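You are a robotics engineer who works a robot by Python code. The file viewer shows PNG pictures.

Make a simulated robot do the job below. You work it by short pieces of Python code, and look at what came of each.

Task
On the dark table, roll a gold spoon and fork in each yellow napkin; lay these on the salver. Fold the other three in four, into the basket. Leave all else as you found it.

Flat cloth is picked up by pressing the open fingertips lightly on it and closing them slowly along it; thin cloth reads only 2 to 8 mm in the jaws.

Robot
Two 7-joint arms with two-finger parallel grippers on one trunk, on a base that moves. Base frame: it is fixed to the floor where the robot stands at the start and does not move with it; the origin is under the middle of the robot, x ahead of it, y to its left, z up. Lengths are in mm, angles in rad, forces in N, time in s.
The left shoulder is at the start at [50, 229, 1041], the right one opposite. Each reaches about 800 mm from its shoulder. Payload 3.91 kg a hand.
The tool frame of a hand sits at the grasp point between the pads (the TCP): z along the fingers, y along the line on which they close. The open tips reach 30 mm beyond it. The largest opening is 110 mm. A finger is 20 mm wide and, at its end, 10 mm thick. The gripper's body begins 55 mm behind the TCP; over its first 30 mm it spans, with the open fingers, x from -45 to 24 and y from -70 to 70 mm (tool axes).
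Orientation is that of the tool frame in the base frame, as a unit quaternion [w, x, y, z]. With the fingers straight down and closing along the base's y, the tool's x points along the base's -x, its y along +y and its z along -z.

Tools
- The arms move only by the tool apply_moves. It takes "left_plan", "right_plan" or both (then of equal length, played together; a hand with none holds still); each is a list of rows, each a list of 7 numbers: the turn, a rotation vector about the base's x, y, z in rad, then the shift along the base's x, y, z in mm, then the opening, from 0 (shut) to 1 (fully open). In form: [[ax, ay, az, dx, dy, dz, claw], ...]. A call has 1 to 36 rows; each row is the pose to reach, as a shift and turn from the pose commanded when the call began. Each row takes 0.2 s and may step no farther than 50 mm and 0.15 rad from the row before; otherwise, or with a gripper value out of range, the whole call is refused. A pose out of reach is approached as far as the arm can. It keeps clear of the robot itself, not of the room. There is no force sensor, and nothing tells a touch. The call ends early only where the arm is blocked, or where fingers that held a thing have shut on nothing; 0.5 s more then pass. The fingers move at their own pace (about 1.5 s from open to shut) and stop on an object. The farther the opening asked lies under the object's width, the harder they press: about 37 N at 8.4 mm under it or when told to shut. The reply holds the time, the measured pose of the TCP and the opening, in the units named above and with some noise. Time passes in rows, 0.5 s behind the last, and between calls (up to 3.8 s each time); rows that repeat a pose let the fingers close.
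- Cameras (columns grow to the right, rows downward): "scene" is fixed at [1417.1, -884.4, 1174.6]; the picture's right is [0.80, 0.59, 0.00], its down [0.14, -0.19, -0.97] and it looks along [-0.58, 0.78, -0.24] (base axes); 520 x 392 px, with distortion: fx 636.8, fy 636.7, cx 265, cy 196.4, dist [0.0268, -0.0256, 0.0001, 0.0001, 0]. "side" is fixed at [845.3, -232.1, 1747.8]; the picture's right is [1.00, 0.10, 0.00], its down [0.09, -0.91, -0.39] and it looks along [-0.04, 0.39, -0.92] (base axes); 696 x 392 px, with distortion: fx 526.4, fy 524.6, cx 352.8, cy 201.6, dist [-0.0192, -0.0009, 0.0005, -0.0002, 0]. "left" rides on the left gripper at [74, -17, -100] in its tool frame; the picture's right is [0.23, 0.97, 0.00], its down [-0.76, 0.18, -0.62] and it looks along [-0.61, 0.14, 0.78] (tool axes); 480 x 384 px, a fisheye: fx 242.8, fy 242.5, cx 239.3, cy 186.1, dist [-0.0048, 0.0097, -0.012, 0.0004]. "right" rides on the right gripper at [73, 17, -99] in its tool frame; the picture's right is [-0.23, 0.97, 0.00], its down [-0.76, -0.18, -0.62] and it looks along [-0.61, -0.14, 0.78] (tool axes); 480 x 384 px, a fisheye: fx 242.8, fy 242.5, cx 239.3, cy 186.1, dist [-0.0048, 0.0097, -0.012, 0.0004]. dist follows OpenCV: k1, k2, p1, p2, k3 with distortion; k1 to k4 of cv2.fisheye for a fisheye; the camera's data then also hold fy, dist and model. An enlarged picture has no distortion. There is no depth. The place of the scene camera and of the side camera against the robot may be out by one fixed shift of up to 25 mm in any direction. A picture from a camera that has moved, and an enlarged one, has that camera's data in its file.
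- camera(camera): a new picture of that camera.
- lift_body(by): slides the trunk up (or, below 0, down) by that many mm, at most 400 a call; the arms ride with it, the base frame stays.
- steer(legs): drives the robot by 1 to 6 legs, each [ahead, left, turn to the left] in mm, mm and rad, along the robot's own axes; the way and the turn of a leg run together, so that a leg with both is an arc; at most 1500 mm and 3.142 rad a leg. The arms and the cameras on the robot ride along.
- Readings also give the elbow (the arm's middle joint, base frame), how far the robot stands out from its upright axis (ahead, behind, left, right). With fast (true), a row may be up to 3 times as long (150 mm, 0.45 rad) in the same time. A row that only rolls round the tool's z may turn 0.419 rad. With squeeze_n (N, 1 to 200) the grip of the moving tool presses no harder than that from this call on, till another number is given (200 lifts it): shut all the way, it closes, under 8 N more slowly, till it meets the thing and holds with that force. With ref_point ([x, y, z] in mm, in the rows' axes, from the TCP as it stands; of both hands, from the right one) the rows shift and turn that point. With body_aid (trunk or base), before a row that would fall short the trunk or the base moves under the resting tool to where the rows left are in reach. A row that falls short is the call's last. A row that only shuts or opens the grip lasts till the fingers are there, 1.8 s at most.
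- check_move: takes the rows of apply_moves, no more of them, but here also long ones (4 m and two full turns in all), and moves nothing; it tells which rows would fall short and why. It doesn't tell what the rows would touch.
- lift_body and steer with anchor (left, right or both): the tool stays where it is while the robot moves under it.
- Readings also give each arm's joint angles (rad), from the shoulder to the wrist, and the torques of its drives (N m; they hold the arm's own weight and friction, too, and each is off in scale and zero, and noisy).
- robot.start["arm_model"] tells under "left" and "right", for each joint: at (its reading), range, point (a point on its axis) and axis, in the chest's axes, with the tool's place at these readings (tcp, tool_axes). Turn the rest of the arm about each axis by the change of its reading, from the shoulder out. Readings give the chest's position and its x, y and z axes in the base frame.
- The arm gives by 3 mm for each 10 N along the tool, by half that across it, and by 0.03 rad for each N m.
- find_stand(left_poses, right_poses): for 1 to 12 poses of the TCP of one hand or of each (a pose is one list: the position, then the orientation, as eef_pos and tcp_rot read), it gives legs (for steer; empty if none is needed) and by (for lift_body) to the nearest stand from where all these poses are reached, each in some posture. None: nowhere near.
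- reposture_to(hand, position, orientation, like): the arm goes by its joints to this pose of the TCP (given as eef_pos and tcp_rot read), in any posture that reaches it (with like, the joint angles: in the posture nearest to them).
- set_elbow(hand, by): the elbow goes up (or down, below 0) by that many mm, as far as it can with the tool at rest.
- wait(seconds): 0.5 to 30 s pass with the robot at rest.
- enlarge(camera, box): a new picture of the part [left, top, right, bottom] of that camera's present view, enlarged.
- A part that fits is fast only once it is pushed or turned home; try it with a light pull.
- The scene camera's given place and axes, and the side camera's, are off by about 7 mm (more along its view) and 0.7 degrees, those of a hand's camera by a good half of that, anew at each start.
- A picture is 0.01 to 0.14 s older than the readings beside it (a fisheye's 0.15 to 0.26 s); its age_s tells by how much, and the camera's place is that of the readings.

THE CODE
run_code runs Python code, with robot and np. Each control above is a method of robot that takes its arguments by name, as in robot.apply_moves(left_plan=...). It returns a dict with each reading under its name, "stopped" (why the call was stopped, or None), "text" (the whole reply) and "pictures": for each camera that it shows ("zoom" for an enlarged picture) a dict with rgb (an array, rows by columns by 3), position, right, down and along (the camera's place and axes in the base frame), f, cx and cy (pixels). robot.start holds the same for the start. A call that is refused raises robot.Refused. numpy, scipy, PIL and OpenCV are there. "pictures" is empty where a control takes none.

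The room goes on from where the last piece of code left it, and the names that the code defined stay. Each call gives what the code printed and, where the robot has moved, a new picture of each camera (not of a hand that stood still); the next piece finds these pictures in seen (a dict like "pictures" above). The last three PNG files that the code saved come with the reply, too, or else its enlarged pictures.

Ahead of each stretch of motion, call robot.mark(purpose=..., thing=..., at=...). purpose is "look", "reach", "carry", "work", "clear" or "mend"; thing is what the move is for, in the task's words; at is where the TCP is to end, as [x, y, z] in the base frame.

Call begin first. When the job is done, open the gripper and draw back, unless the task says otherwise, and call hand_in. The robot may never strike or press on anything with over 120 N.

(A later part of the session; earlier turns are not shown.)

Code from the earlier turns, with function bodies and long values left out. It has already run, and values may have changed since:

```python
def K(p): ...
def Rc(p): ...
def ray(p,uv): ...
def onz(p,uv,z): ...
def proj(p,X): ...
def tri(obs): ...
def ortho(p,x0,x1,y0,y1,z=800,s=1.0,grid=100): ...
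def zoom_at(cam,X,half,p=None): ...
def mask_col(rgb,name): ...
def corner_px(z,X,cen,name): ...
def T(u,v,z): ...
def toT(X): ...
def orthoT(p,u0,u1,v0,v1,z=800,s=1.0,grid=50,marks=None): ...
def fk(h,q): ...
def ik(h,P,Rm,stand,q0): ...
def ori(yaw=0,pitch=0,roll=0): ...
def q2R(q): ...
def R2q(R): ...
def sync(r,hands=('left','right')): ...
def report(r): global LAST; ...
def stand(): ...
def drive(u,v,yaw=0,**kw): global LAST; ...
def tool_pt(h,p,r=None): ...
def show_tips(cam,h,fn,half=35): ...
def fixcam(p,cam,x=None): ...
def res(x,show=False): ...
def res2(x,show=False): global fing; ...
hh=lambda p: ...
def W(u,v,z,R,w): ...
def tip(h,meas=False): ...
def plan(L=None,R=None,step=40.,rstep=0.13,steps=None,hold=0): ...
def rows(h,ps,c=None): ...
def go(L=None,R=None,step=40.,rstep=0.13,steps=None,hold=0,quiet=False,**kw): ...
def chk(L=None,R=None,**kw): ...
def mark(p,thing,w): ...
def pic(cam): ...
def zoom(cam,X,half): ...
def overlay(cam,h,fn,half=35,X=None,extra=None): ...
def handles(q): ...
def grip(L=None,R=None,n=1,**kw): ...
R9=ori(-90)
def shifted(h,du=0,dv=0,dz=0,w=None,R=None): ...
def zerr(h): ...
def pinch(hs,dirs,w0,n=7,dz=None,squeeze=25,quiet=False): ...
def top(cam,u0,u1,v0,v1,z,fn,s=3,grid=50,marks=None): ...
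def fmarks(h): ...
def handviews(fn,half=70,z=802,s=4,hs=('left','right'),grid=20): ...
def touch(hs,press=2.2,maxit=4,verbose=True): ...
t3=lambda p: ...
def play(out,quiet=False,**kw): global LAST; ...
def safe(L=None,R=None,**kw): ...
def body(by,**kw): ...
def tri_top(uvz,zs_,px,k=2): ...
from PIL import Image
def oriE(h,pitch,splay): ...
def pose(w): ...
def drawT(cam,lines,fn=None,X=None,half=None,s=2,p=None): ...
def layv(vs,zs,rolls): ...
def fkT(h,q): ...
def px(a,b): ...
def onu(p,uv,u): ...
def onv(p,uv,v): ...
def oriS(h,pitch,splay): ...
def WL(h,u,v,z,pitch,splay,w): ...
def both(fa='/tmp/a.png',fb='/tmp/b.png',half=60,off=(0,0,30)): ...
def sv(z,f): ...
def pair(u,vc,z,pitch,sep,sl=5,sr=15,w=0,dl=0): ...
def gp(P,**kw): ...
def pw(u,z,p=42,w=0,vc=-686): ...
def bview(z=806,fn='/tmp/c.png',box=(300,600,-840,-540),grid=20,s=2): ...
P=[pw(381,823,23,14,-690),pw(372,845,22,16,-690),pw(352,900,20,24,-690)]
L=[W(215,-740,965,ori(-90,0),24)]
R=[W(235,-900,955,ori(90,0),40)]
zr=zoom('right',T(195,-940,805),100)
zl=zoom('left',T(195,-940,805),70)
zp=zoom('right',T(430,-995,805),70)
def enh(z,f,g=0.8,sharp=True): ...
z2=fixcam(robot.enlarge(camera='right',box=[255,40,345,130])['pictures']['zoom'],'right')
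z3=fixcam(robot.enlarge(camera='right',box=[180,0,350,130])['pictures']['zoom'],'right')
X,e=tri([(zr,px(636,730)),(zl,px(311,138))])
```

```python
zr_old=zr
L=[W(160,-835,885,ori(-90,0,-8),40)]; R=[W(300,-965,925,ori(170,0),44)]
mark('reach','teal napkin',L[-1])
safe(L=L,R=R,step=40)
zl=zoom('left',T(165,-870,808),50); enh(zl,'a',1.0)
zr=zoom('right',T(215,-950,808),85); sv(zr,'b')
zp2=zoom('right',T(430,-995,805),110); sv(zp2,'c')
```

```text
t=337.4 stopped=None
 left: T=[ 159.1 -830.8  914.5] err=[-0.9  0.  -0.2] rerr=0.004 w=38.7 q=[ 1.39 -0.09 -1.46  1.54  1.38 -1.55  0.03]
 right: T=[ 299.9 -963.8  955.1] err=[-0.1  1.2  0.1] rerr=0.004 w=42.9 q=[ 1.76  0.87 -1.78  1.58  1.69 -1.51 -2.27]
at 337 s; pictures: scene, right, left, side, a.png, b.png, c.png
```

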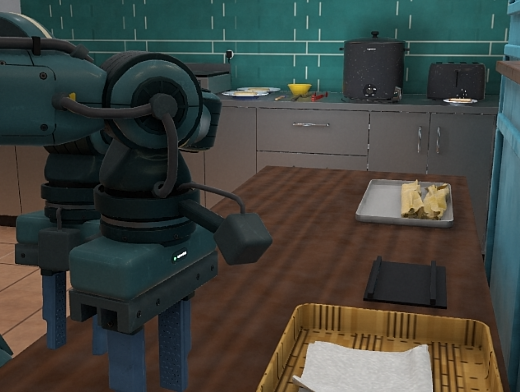

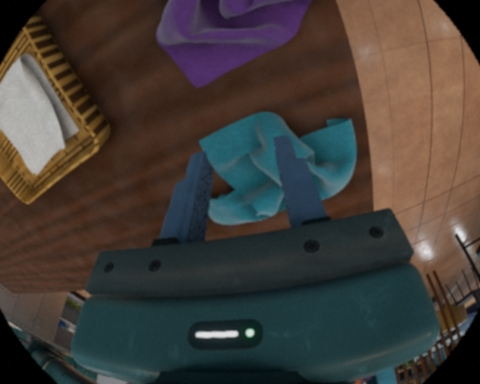

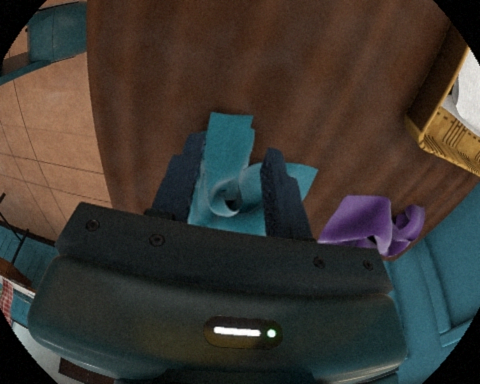

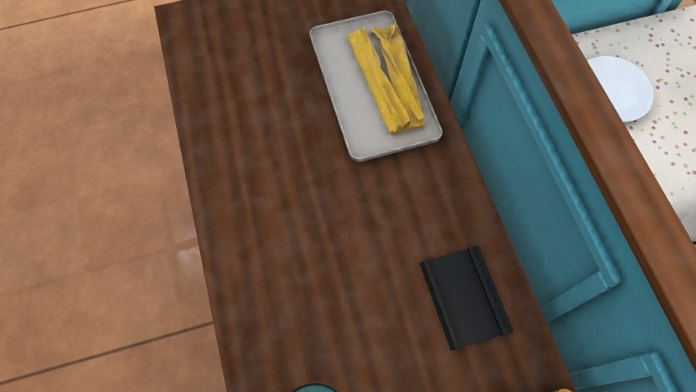

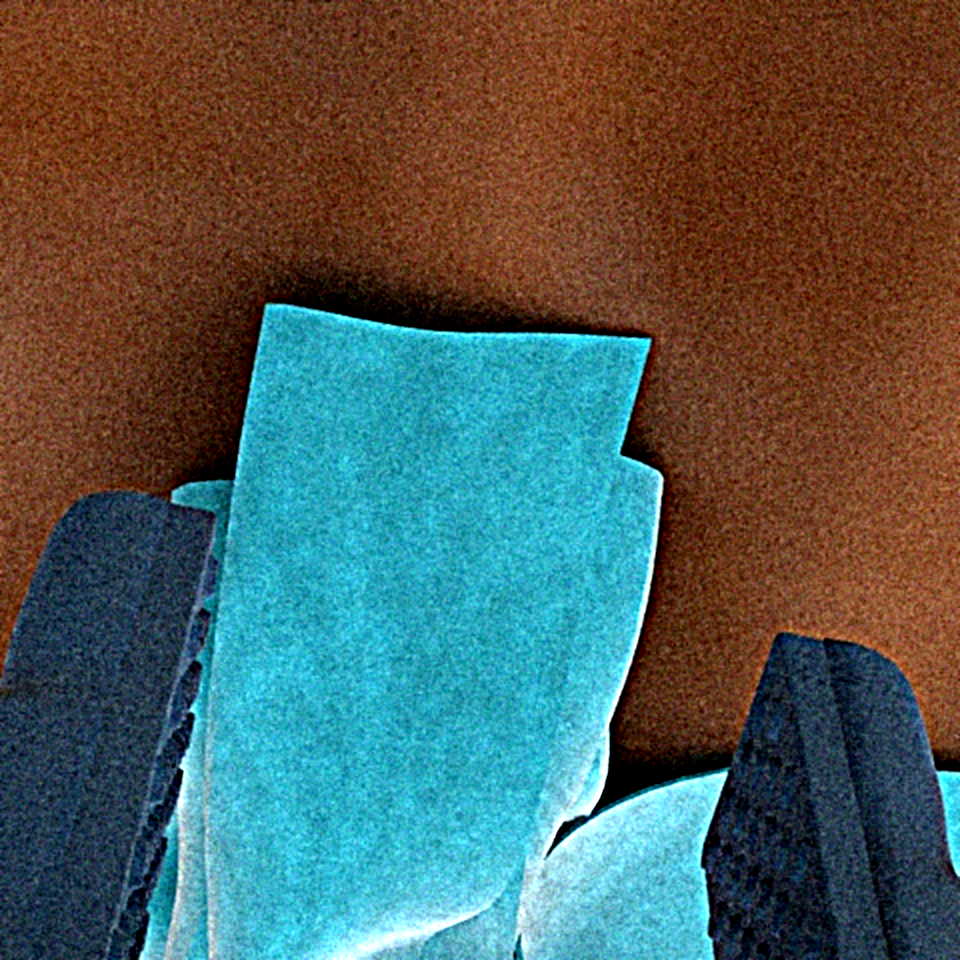

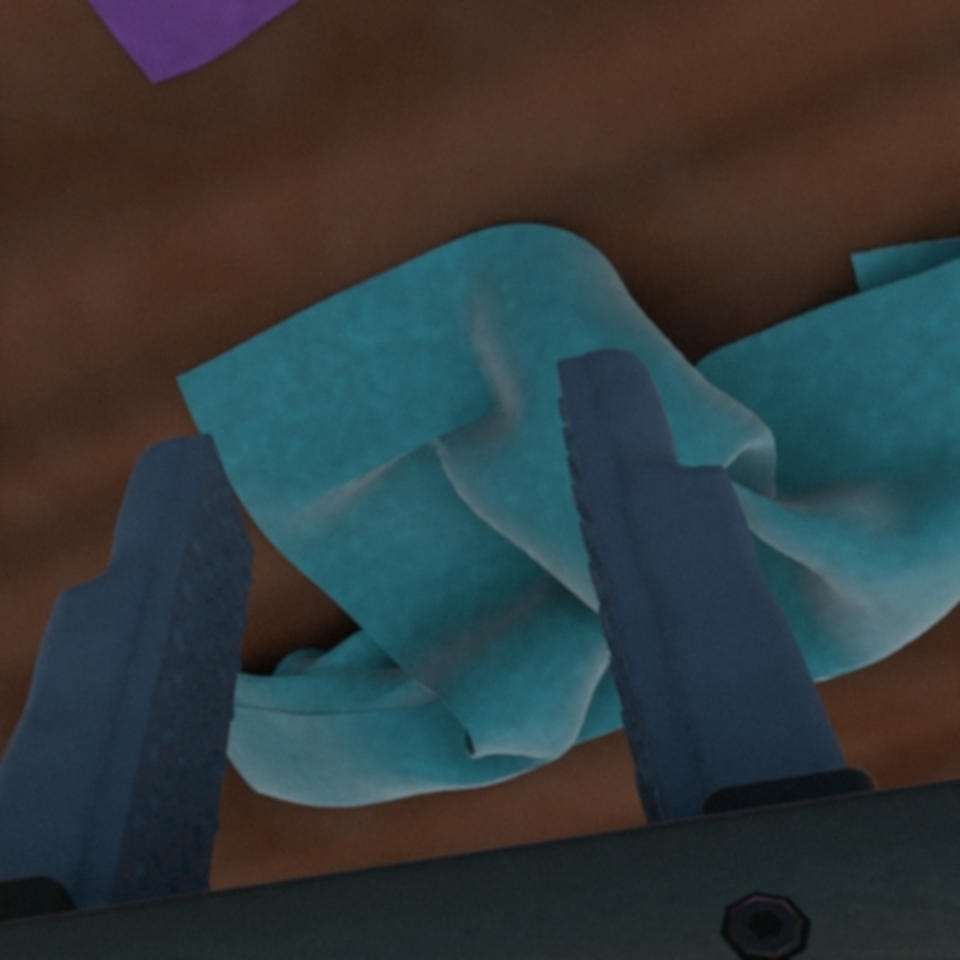

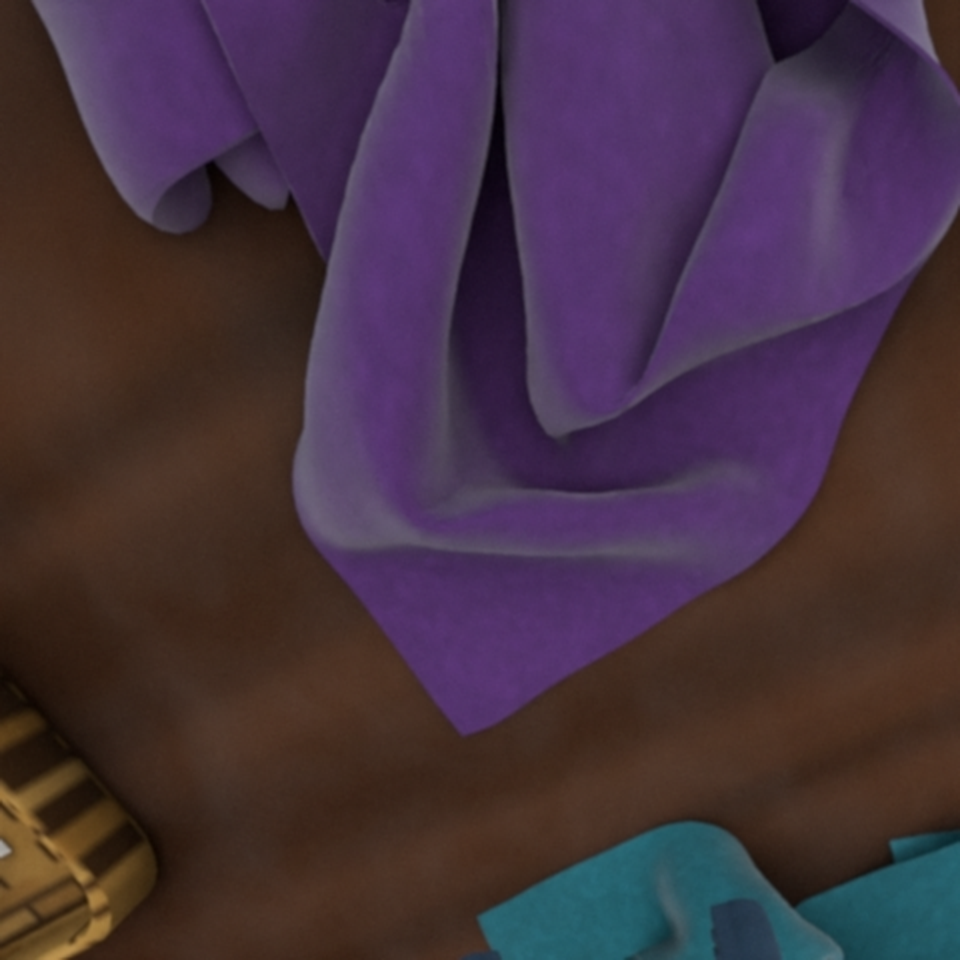

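```python
X,e=tri([(zl,px(651,338)),(zr_old,px(517,755))]); print('K2',toT(X).round(1),e)
X,e=tri([(zl,px(266,303)),(zr_old,px(636,730))]); print('fold',toT(X).round(1),e)
X,e=tri([(zl,px(661,472)),(zr_old,px(498,722))]); print('pleat',toT(X).round(1),e)
X,e=tri([(zr,px(177,378)),(zr_old,px(232,680))]); print('K1',toT(X).round(1),e)
print(toT(np.array(onz(zr,px(177,378),802)).reshape(-1)[:3]).round(1))
for uv in((651,338),(266,303),(661,472)): print(toT(np.array(onz(zl,px(*uv),802)).reshape(-1)[:3]).round(1))
z=fixcam(robot.enlarge(camera='right',box=[195,185,265,235])['pictures']['zoom'],'right'); enh(z,'a',1.0)
z=fixcam(robot.enlarge(camera='left',box=[180,100,330,240])['pictures']['zoom'],'left'); sv(z,'b')
```

```text
K2 [ 176.9 -850.4  798.9] [0.88 0.88]
fold [ 136.4 -853.   804.7] [0.79 0.79]
pleat [ 182.5 -864.9  800.7] [0.55 0.55]
K1 [ 270.  -898.   797.4] [0.81 0.81]
[ 271.9 -898.9  802. ]
[ 177.3 -848.4  802. ]
[ 137.  -854.3  802. ]
[ 182.7 -864.   802. ]
at 337 s; pictures: a.png, b.png
```

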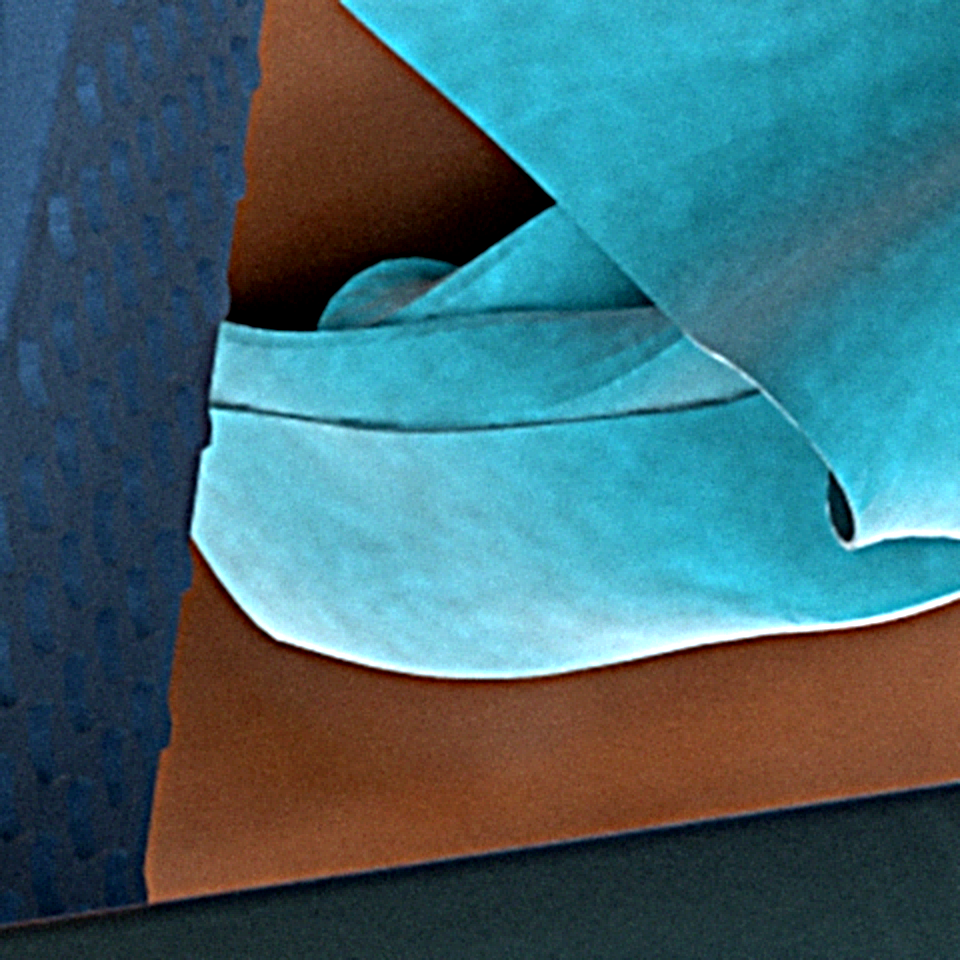

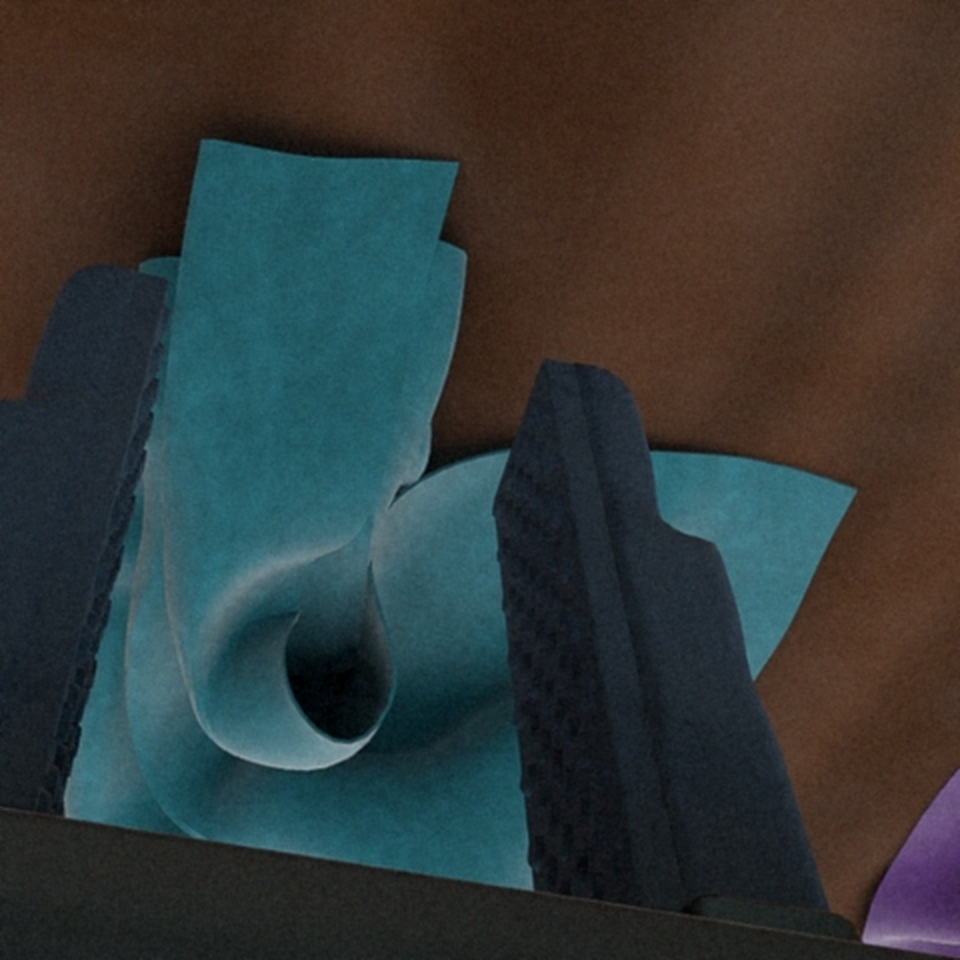

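```python
L=[W(151,-848,835,R9,38),W(151,-850,812,R9,38)]
mark('reach','teal napkin',L[-1])
safe(L=L,steps=[30,14])
handviews('/tmp/a.png',half=50,z=803,s=8,hs=('left',),grid=10)
overlay('left','left','/tmp/b.png',half=60)
```

```text
t=338.5 stopped=None
 left: T=[ 150.  -849.6  842.1] err=[-1.   0.4  0.1] rerr=0.007 w=38.7 q=[ 1.31 -0.23 -1.61  1.34  1.32 -1.53  0.01]
 right: T=[ 299.8 -964.   955. ] err=[-0.2  1.   0. ] rerr=0.005 w=42.9 q=[ 1.76  0.87 -1.78  1.59  1.69 -1.51 -2.26]
at 339 s; pictures: scene, left, side, a.png, b.png
```

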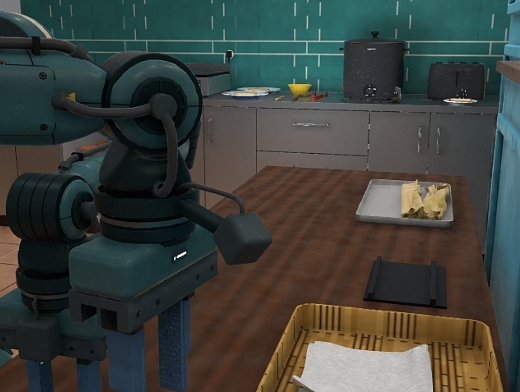

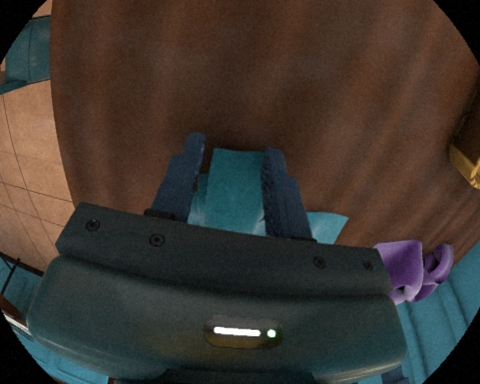

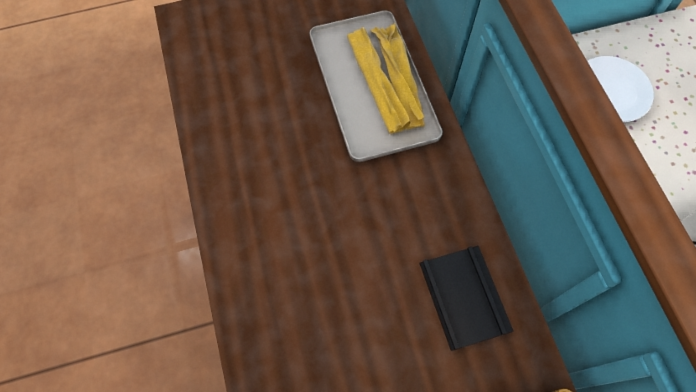

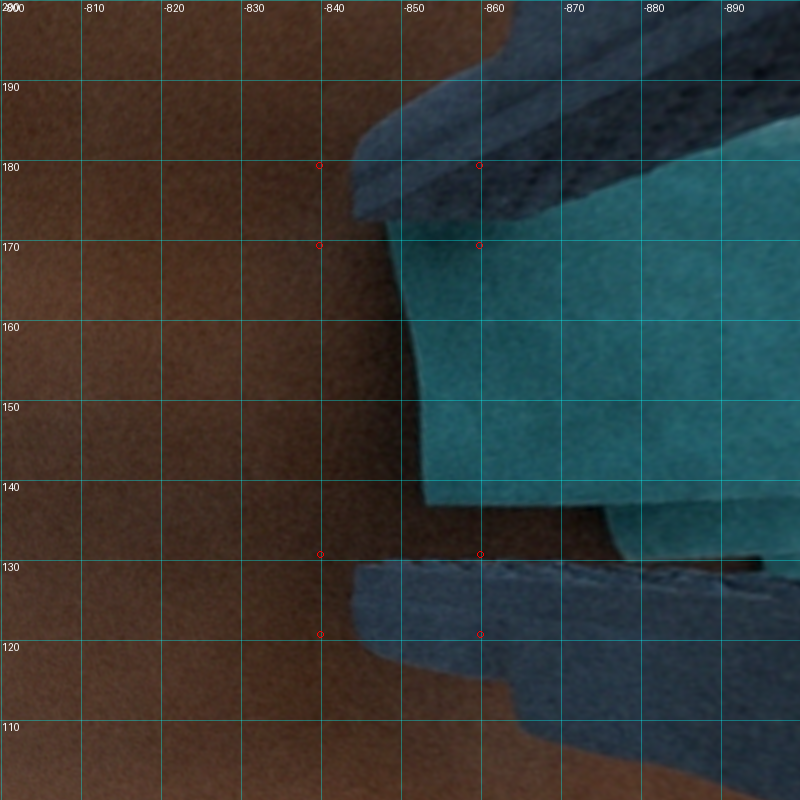

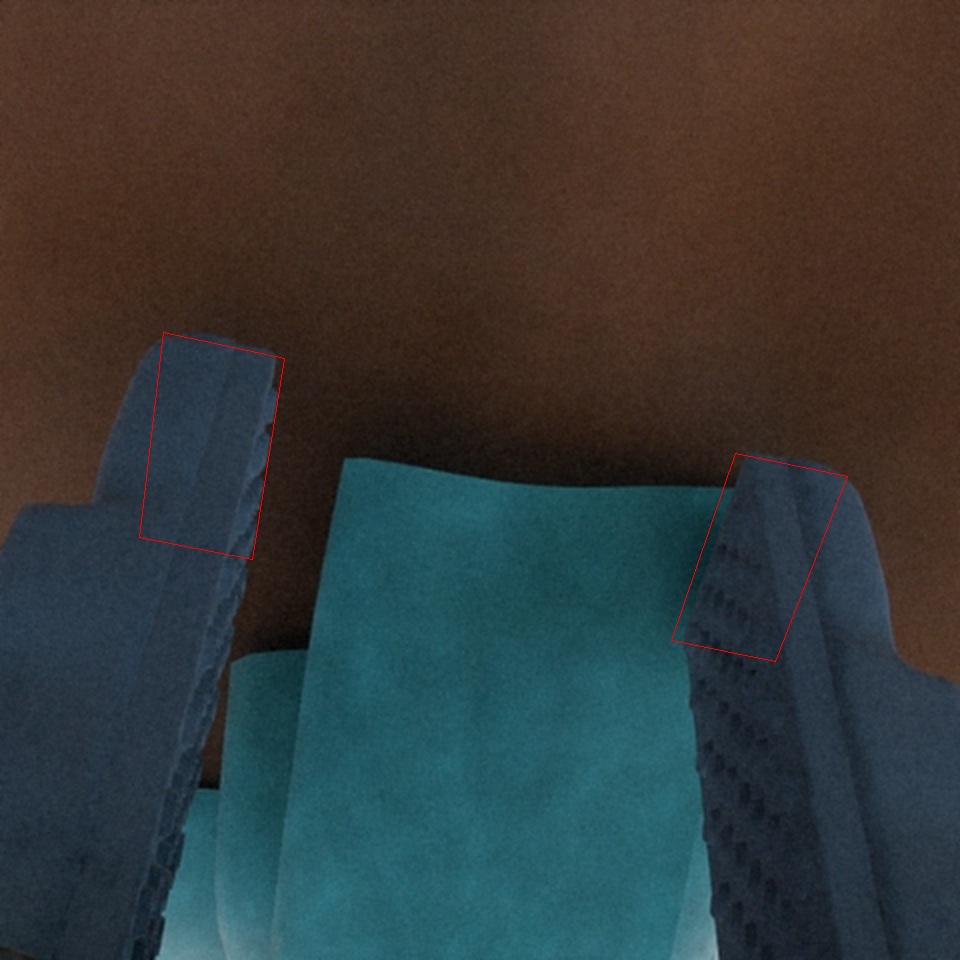

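```python
go(L=[W(151,-852,801.5,R9,38)],step=10,quiet=True)
touch(['left'],press=2.2)
pinch(['left'],{'left':(0.6,0)},38,n=6)
print(tip('left'))
zl=zoom('left',tool_pt('left',[0,0,30]),45); sv(zl,'a')
zr=zoom('right',T(215,-900,808),70); sv(zr,'b')
```

```text
zerr {'left': 2.0} {'left': 803.5}
t=341.4 stopped=None
 left: T=[ 160.4 -852.   833.1] err=[-0.8  0.   1.6] rerr=0.003 w=2.2 q=[ 1.3  -0.24 -1.62  1.28  1.31 -1.51 -0.04]
 right: T=[ 299.6 -963.9  955.2] err=[-0.4  1.1  0.2] rerr=0.005 w=42.9 q=[ 1.76  0.87 -1.78  1.58  1.69 -1.51 -2.26]
[ 161.2 -852.   801.5]
at 341 s; pictures: scene, left, side, a.png, b.png
```

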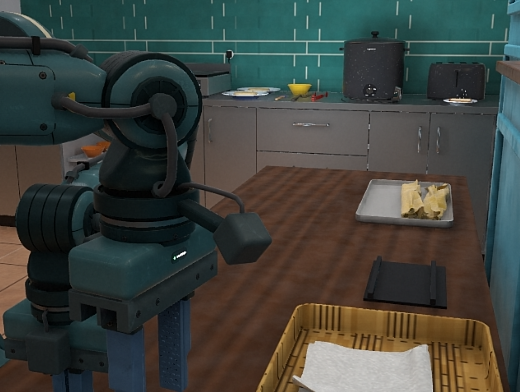

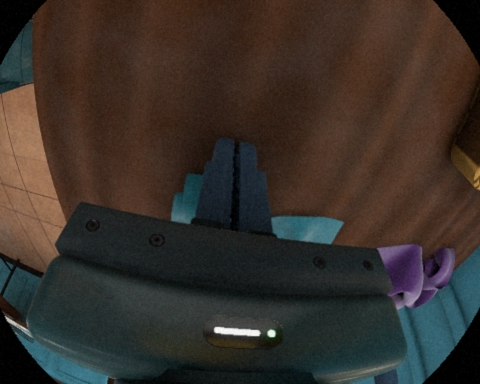

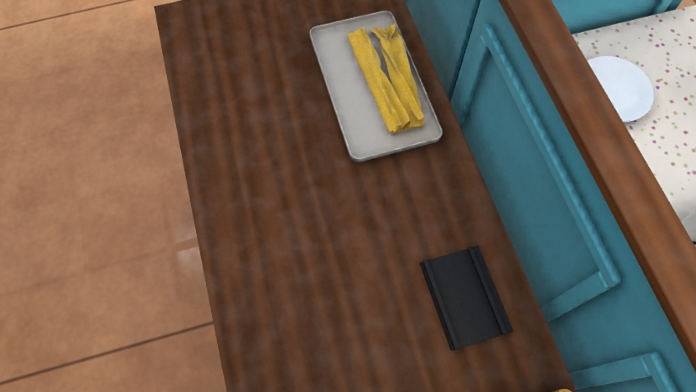

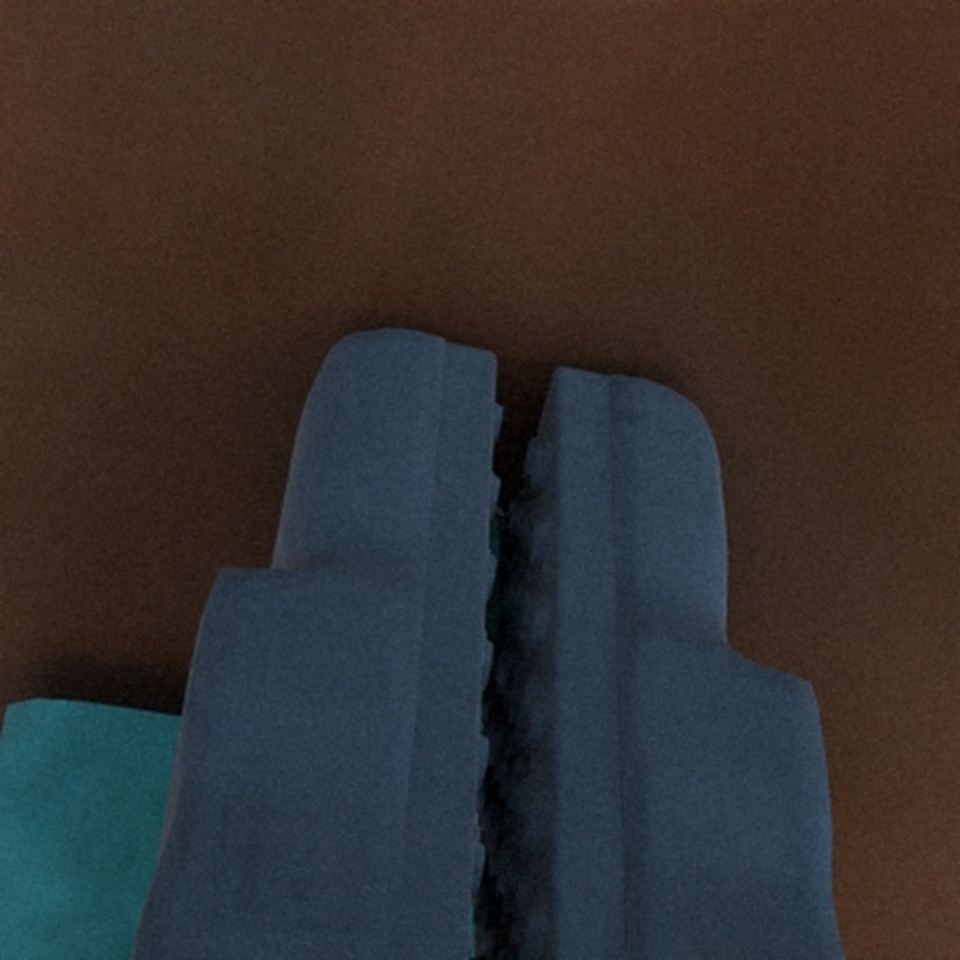

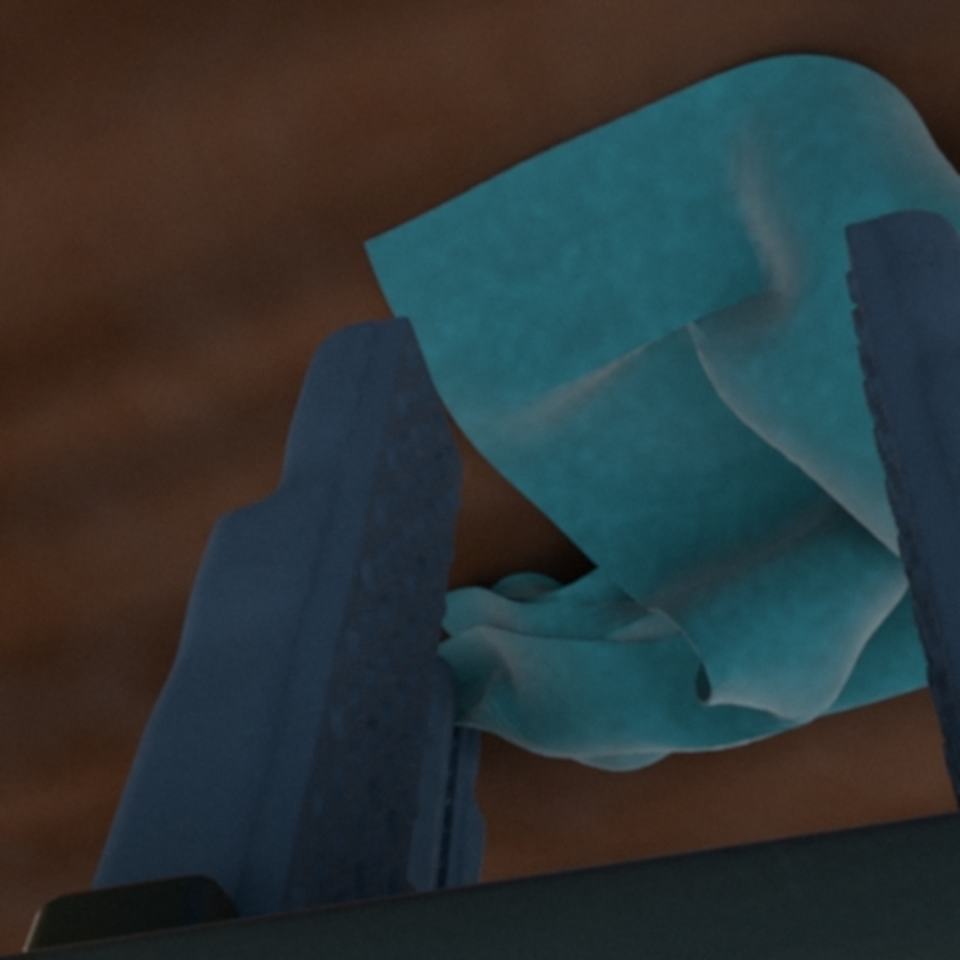

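```python
L=[W(158,-846,822,ori(-90,0,-12),0),W(155,-838,832,ori(-90,0,-22),0),W(155,-838,832,ori(-90,0,-22),0)]
R=[W(285,-950,895,ori(176,0),44),W(260,-929,835,ori(180,0),44),W(259,-928,812,ori(180,0),44)]
mark('reach','teal napkin',R[-1])
safe(L=L,R=R,steps=[16,30,14])
handviews('/tmp/a.png',half=60,z=803,s=7,hs=('right',),grid=10)
```

```text
t=343.3 stopped=None
 left: T=[ 154.2 -826.6  860. ] err=[-0.8  0.2  0.2] rerr=0.002 w=2.2 q=[ 1.23  0.08 -1.52  1.68  1.24 -1.25  0.01]
 right: T=[ 258.7 -927.6  842.1] err=[-0.3  0.4  0.1] rerr=0.007 w=42.9 q=[ 1.57  0.85 -1.87  1.74  1.52 -1.28 -2.24]
at 343 s; pictures: scene, right, left, side, a.png
```

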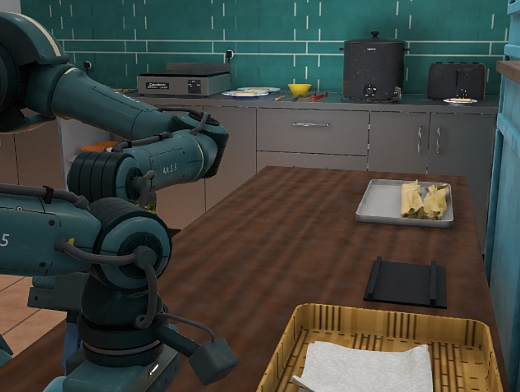

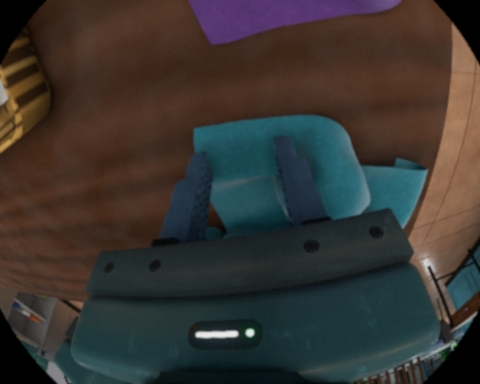

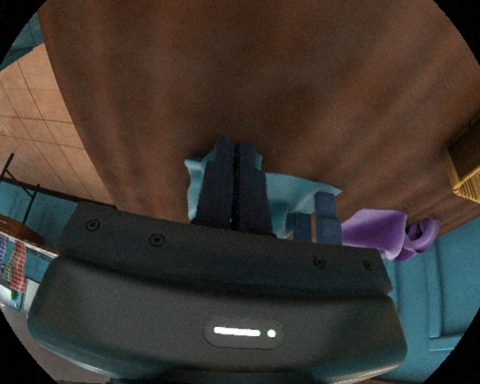

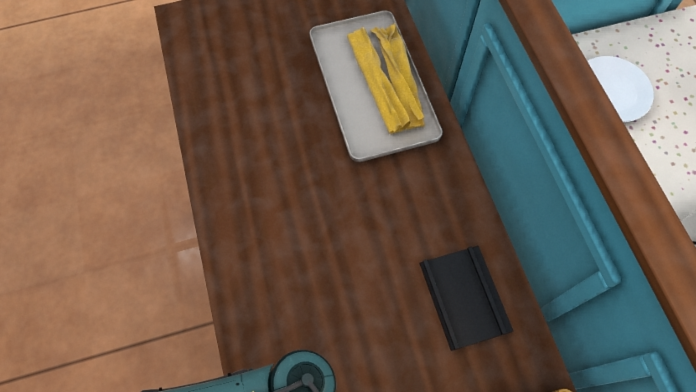

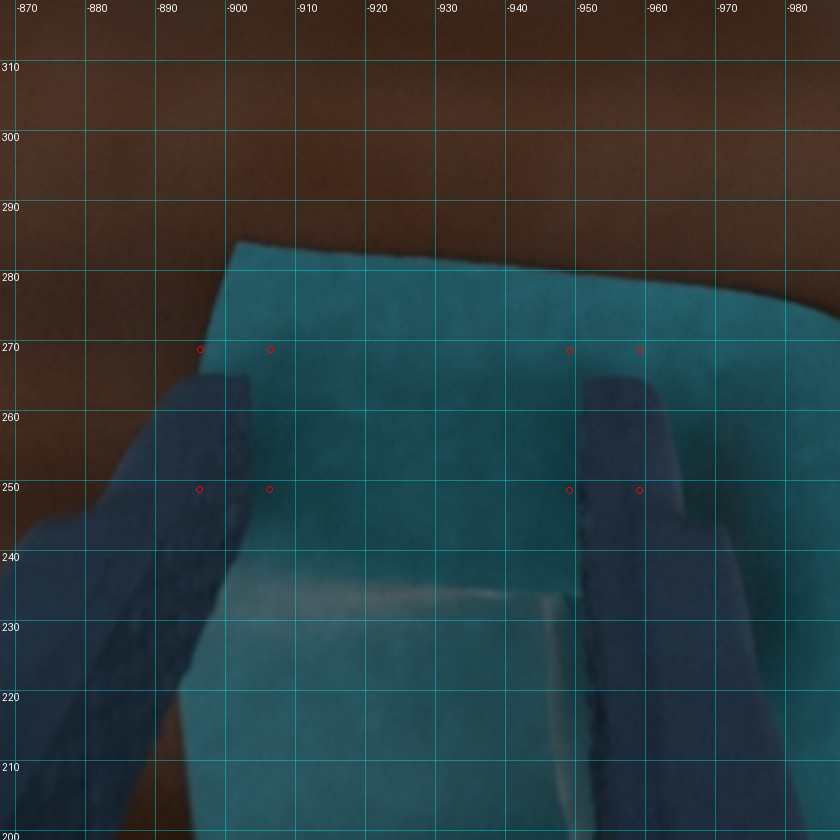

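```python
go(R=[W(269,-930,809,ori(180,0),44),W(270,-930,802.5,ori(180,0),44)],step=10,quiet=True)
touch(['right'],press=2.2)
pinch(['right'],{'right':(0,0)},44,n=7)
print(tip('right'))
zr=zoom('right',tool_pt('right',[0,0,30]),70); sv(zr,'a')
```

```text
zerr {'right': 1.7} {'right': 804.2}
t=347.7 stopped=None
 left: T=[ 154.1 -826.5  860. ] err=[-0.9  0.3  0.2] rerr=0.003 w=2.2 q=[ 1.23  0.08 -1.52  1.68  1.24 -1.25  0.01]
 right: T=[ 270.3 -929.3  834.1] err=[0.3 0.7 1.6] rerr=0.007 w=1.9 q=[ 1.55  0.83 -1.86  1.69  1.52 -1.26 -2.28]
[ 270.  -930.   802.5]
at 348 s; pictures: scene, right, side, a.png
```

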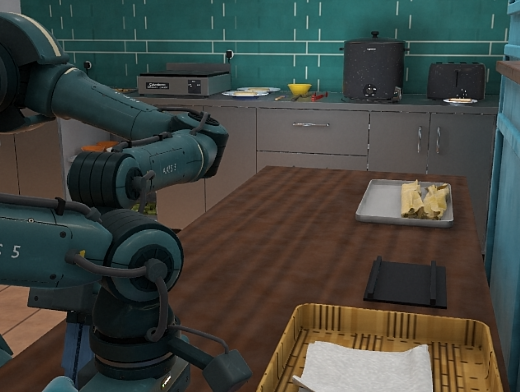

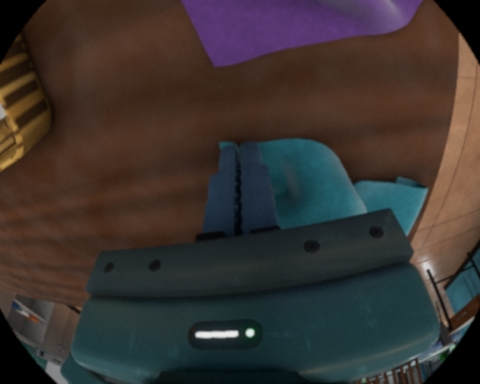

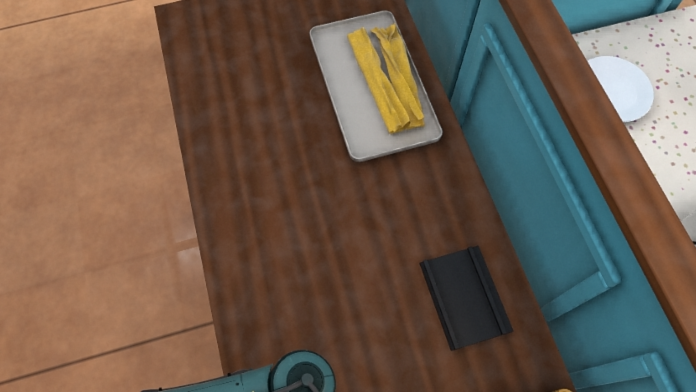

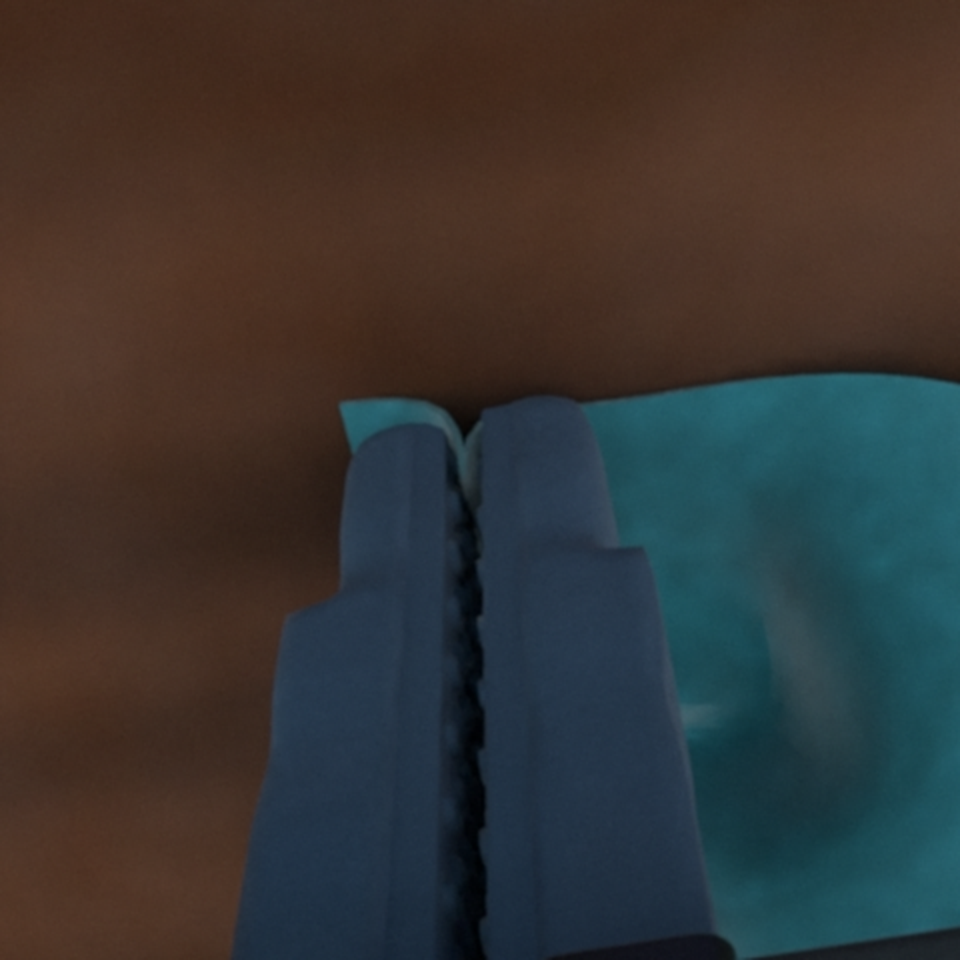

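```python
L=[W(150,-800,870,ori(-90,0,-22),0),W(160,-710,980,ori(-90,5,-22),0),W(190,-575,1105,ori(-90,14,-20),0)]
R=[W(268,-925,850,ori(172,0),0),W(235,-890,970,ori(130,4,10),0),W(190,-790,1105,ori(90,14,20),0)]
mark('carry','teal napkin',R[-1])
safe(L=L,R=R,steps=[22,32,34])
drawT('scene',[],'/tmp/a.png',T(190,-690,950),150)
zl=fixcam(robot.enlarge(camera='left',box=[100,0,380,280])['pictures']['zoom'],'left'); sv(zl,'b')
zr=fixcam(robot.enlarge(camera='right',box=[100,0,380,280])['pictures']['zoom'],'right'); sv(zr,'c')
```

```text
t=351.4 stopped=None
 left: T=[ 181.8 -564.5 1132.5] err=[-1.   0.5  0.1] rerr=0.006 w=2.2 q=[ 1.65  0.8  -1.    2.08  1.78 -1.69 -0.19]
 right: T=[ 182.5 -798.9 1132.1] err=[-0.3  1.1 -0.3] rerr=0.004 w=1.9 q=[ 2.1   0.85 -1.54  2.06  1.96 -1.37 -0.25]
at 353 s; pictures: scene, right, left, side, a.png, b.png, c.png
```

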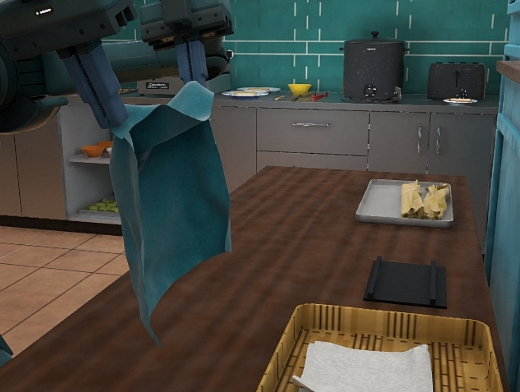

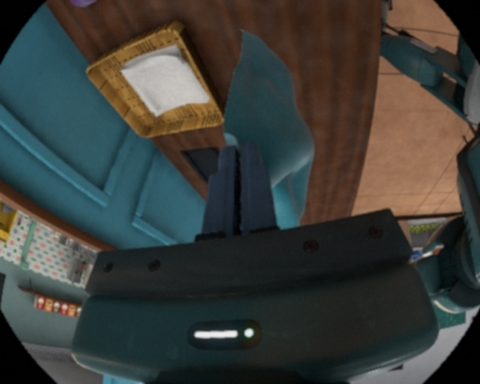

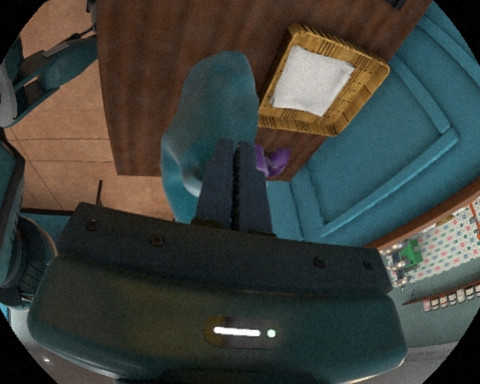

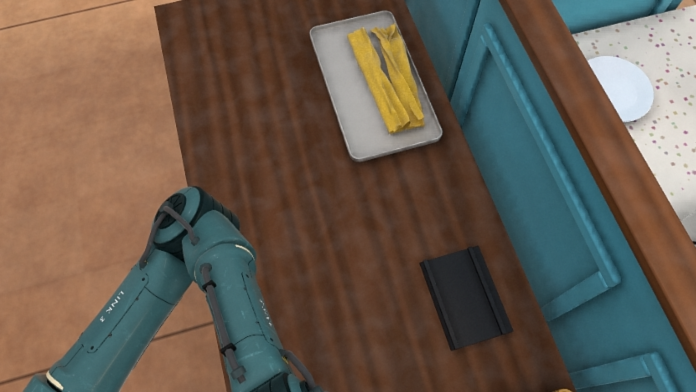

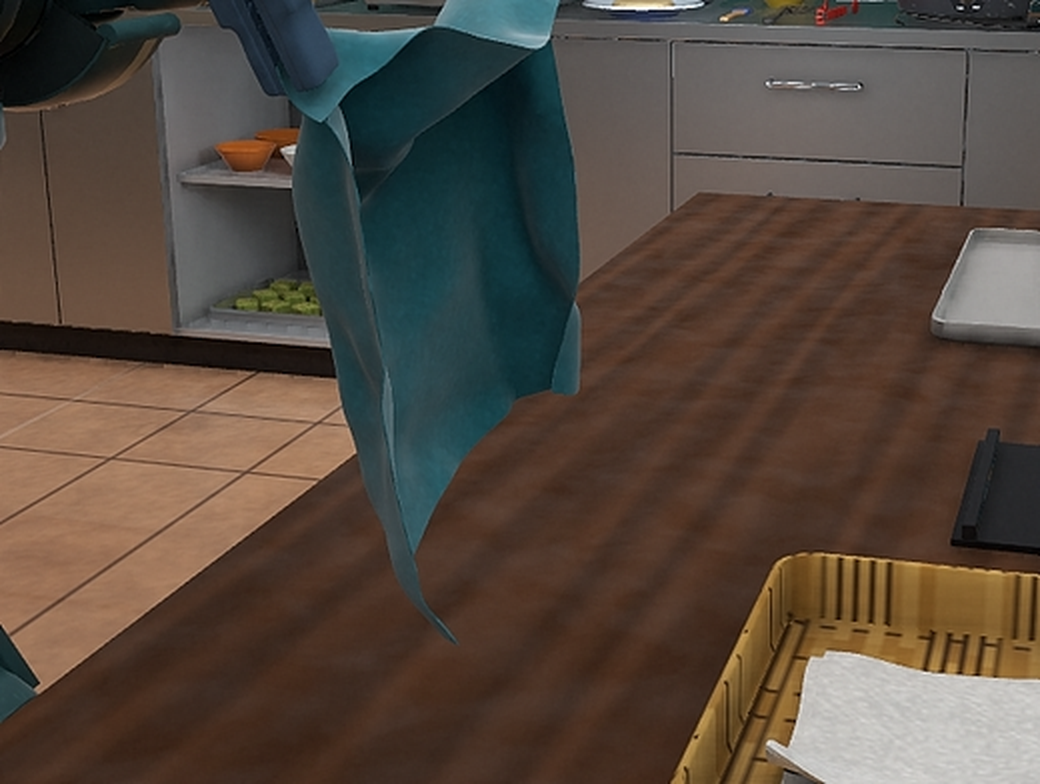

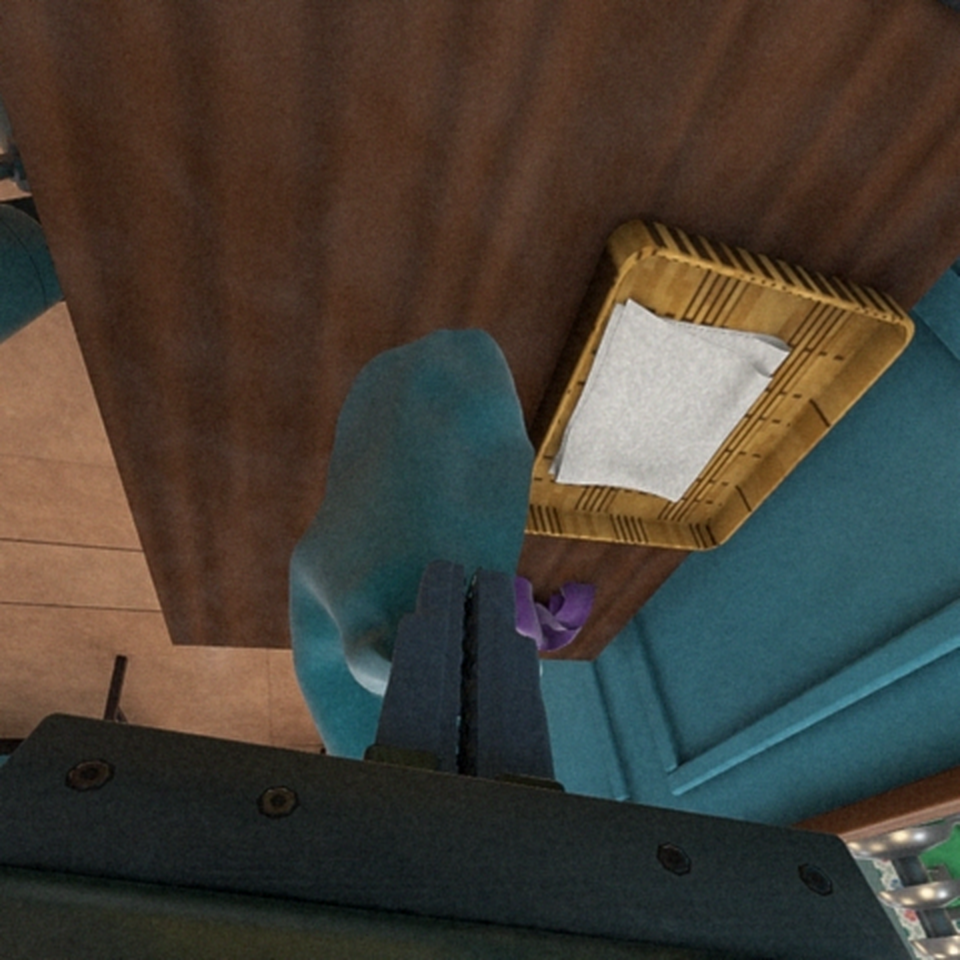

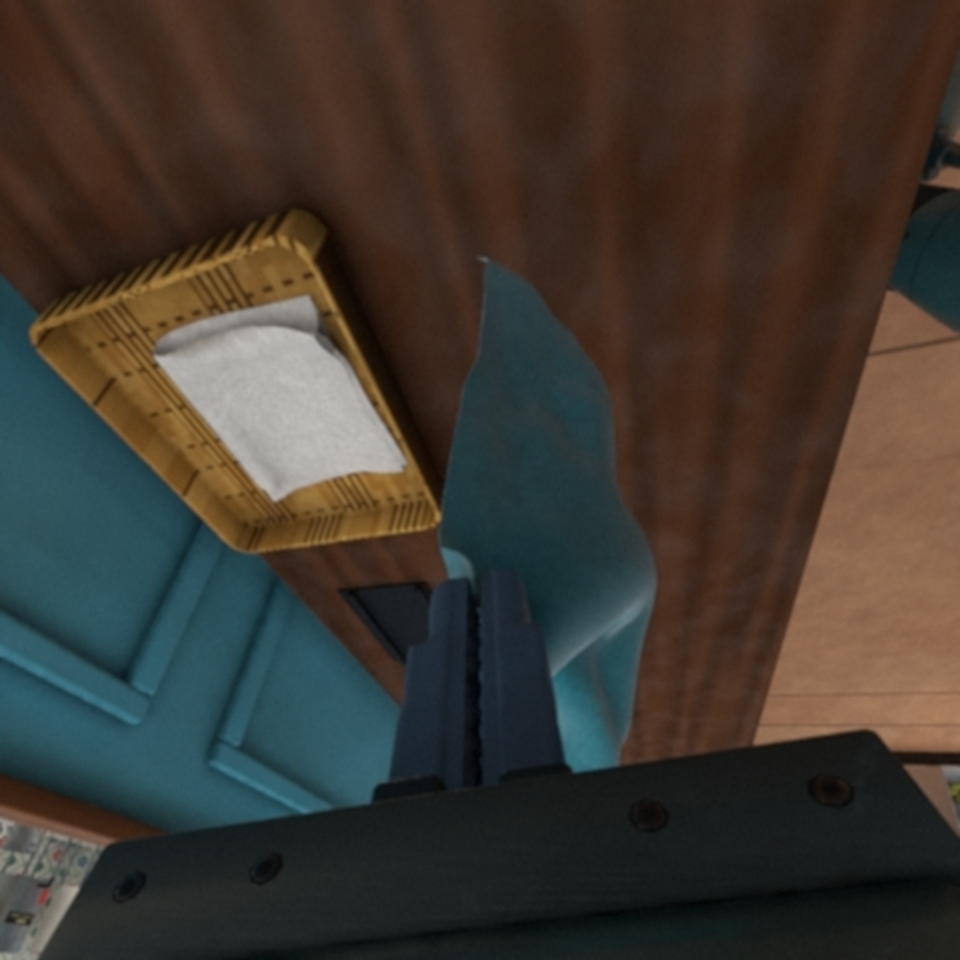

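```python
def hp(u,vc,z,pitch,sep,dl=0,dz=0,w=0,roll=20):
    return W(u+dl,vc+sep/2,z+dz,ori(-90,pitch,-roll),w),W(u,vc-sep/2,z,ori(90,pitch,roll),w)
gp([hp(190,-685,1105,14,248)],step=10)
drawT('scene',[],'/tmp/a.png',T(190,-690,990),150)
drawT('scene',[],'/tmp/b.png',T(190,-690,1090),70)
```

```text
t=355.6 stopped=None
 left: T=[ 182.1 -550.  1132. ] err=[-0.7  1.  -0.4] rerr=0.004 w=2.2 q=[ 1.64  0.84 -0.98  2.08  1.79 -1.7  -0.22]
 right: T=[ 182.2 -818.1 1132.2] err=[-0.6  0.8 -0.2] rerr=0.004 w=1.9 q=[ 2.1   0.91 -1.53  2.08  1.96 -1.39 -0.3 ]
at 356 s; pictures: scene, right, left, side, a.png, b.png
```

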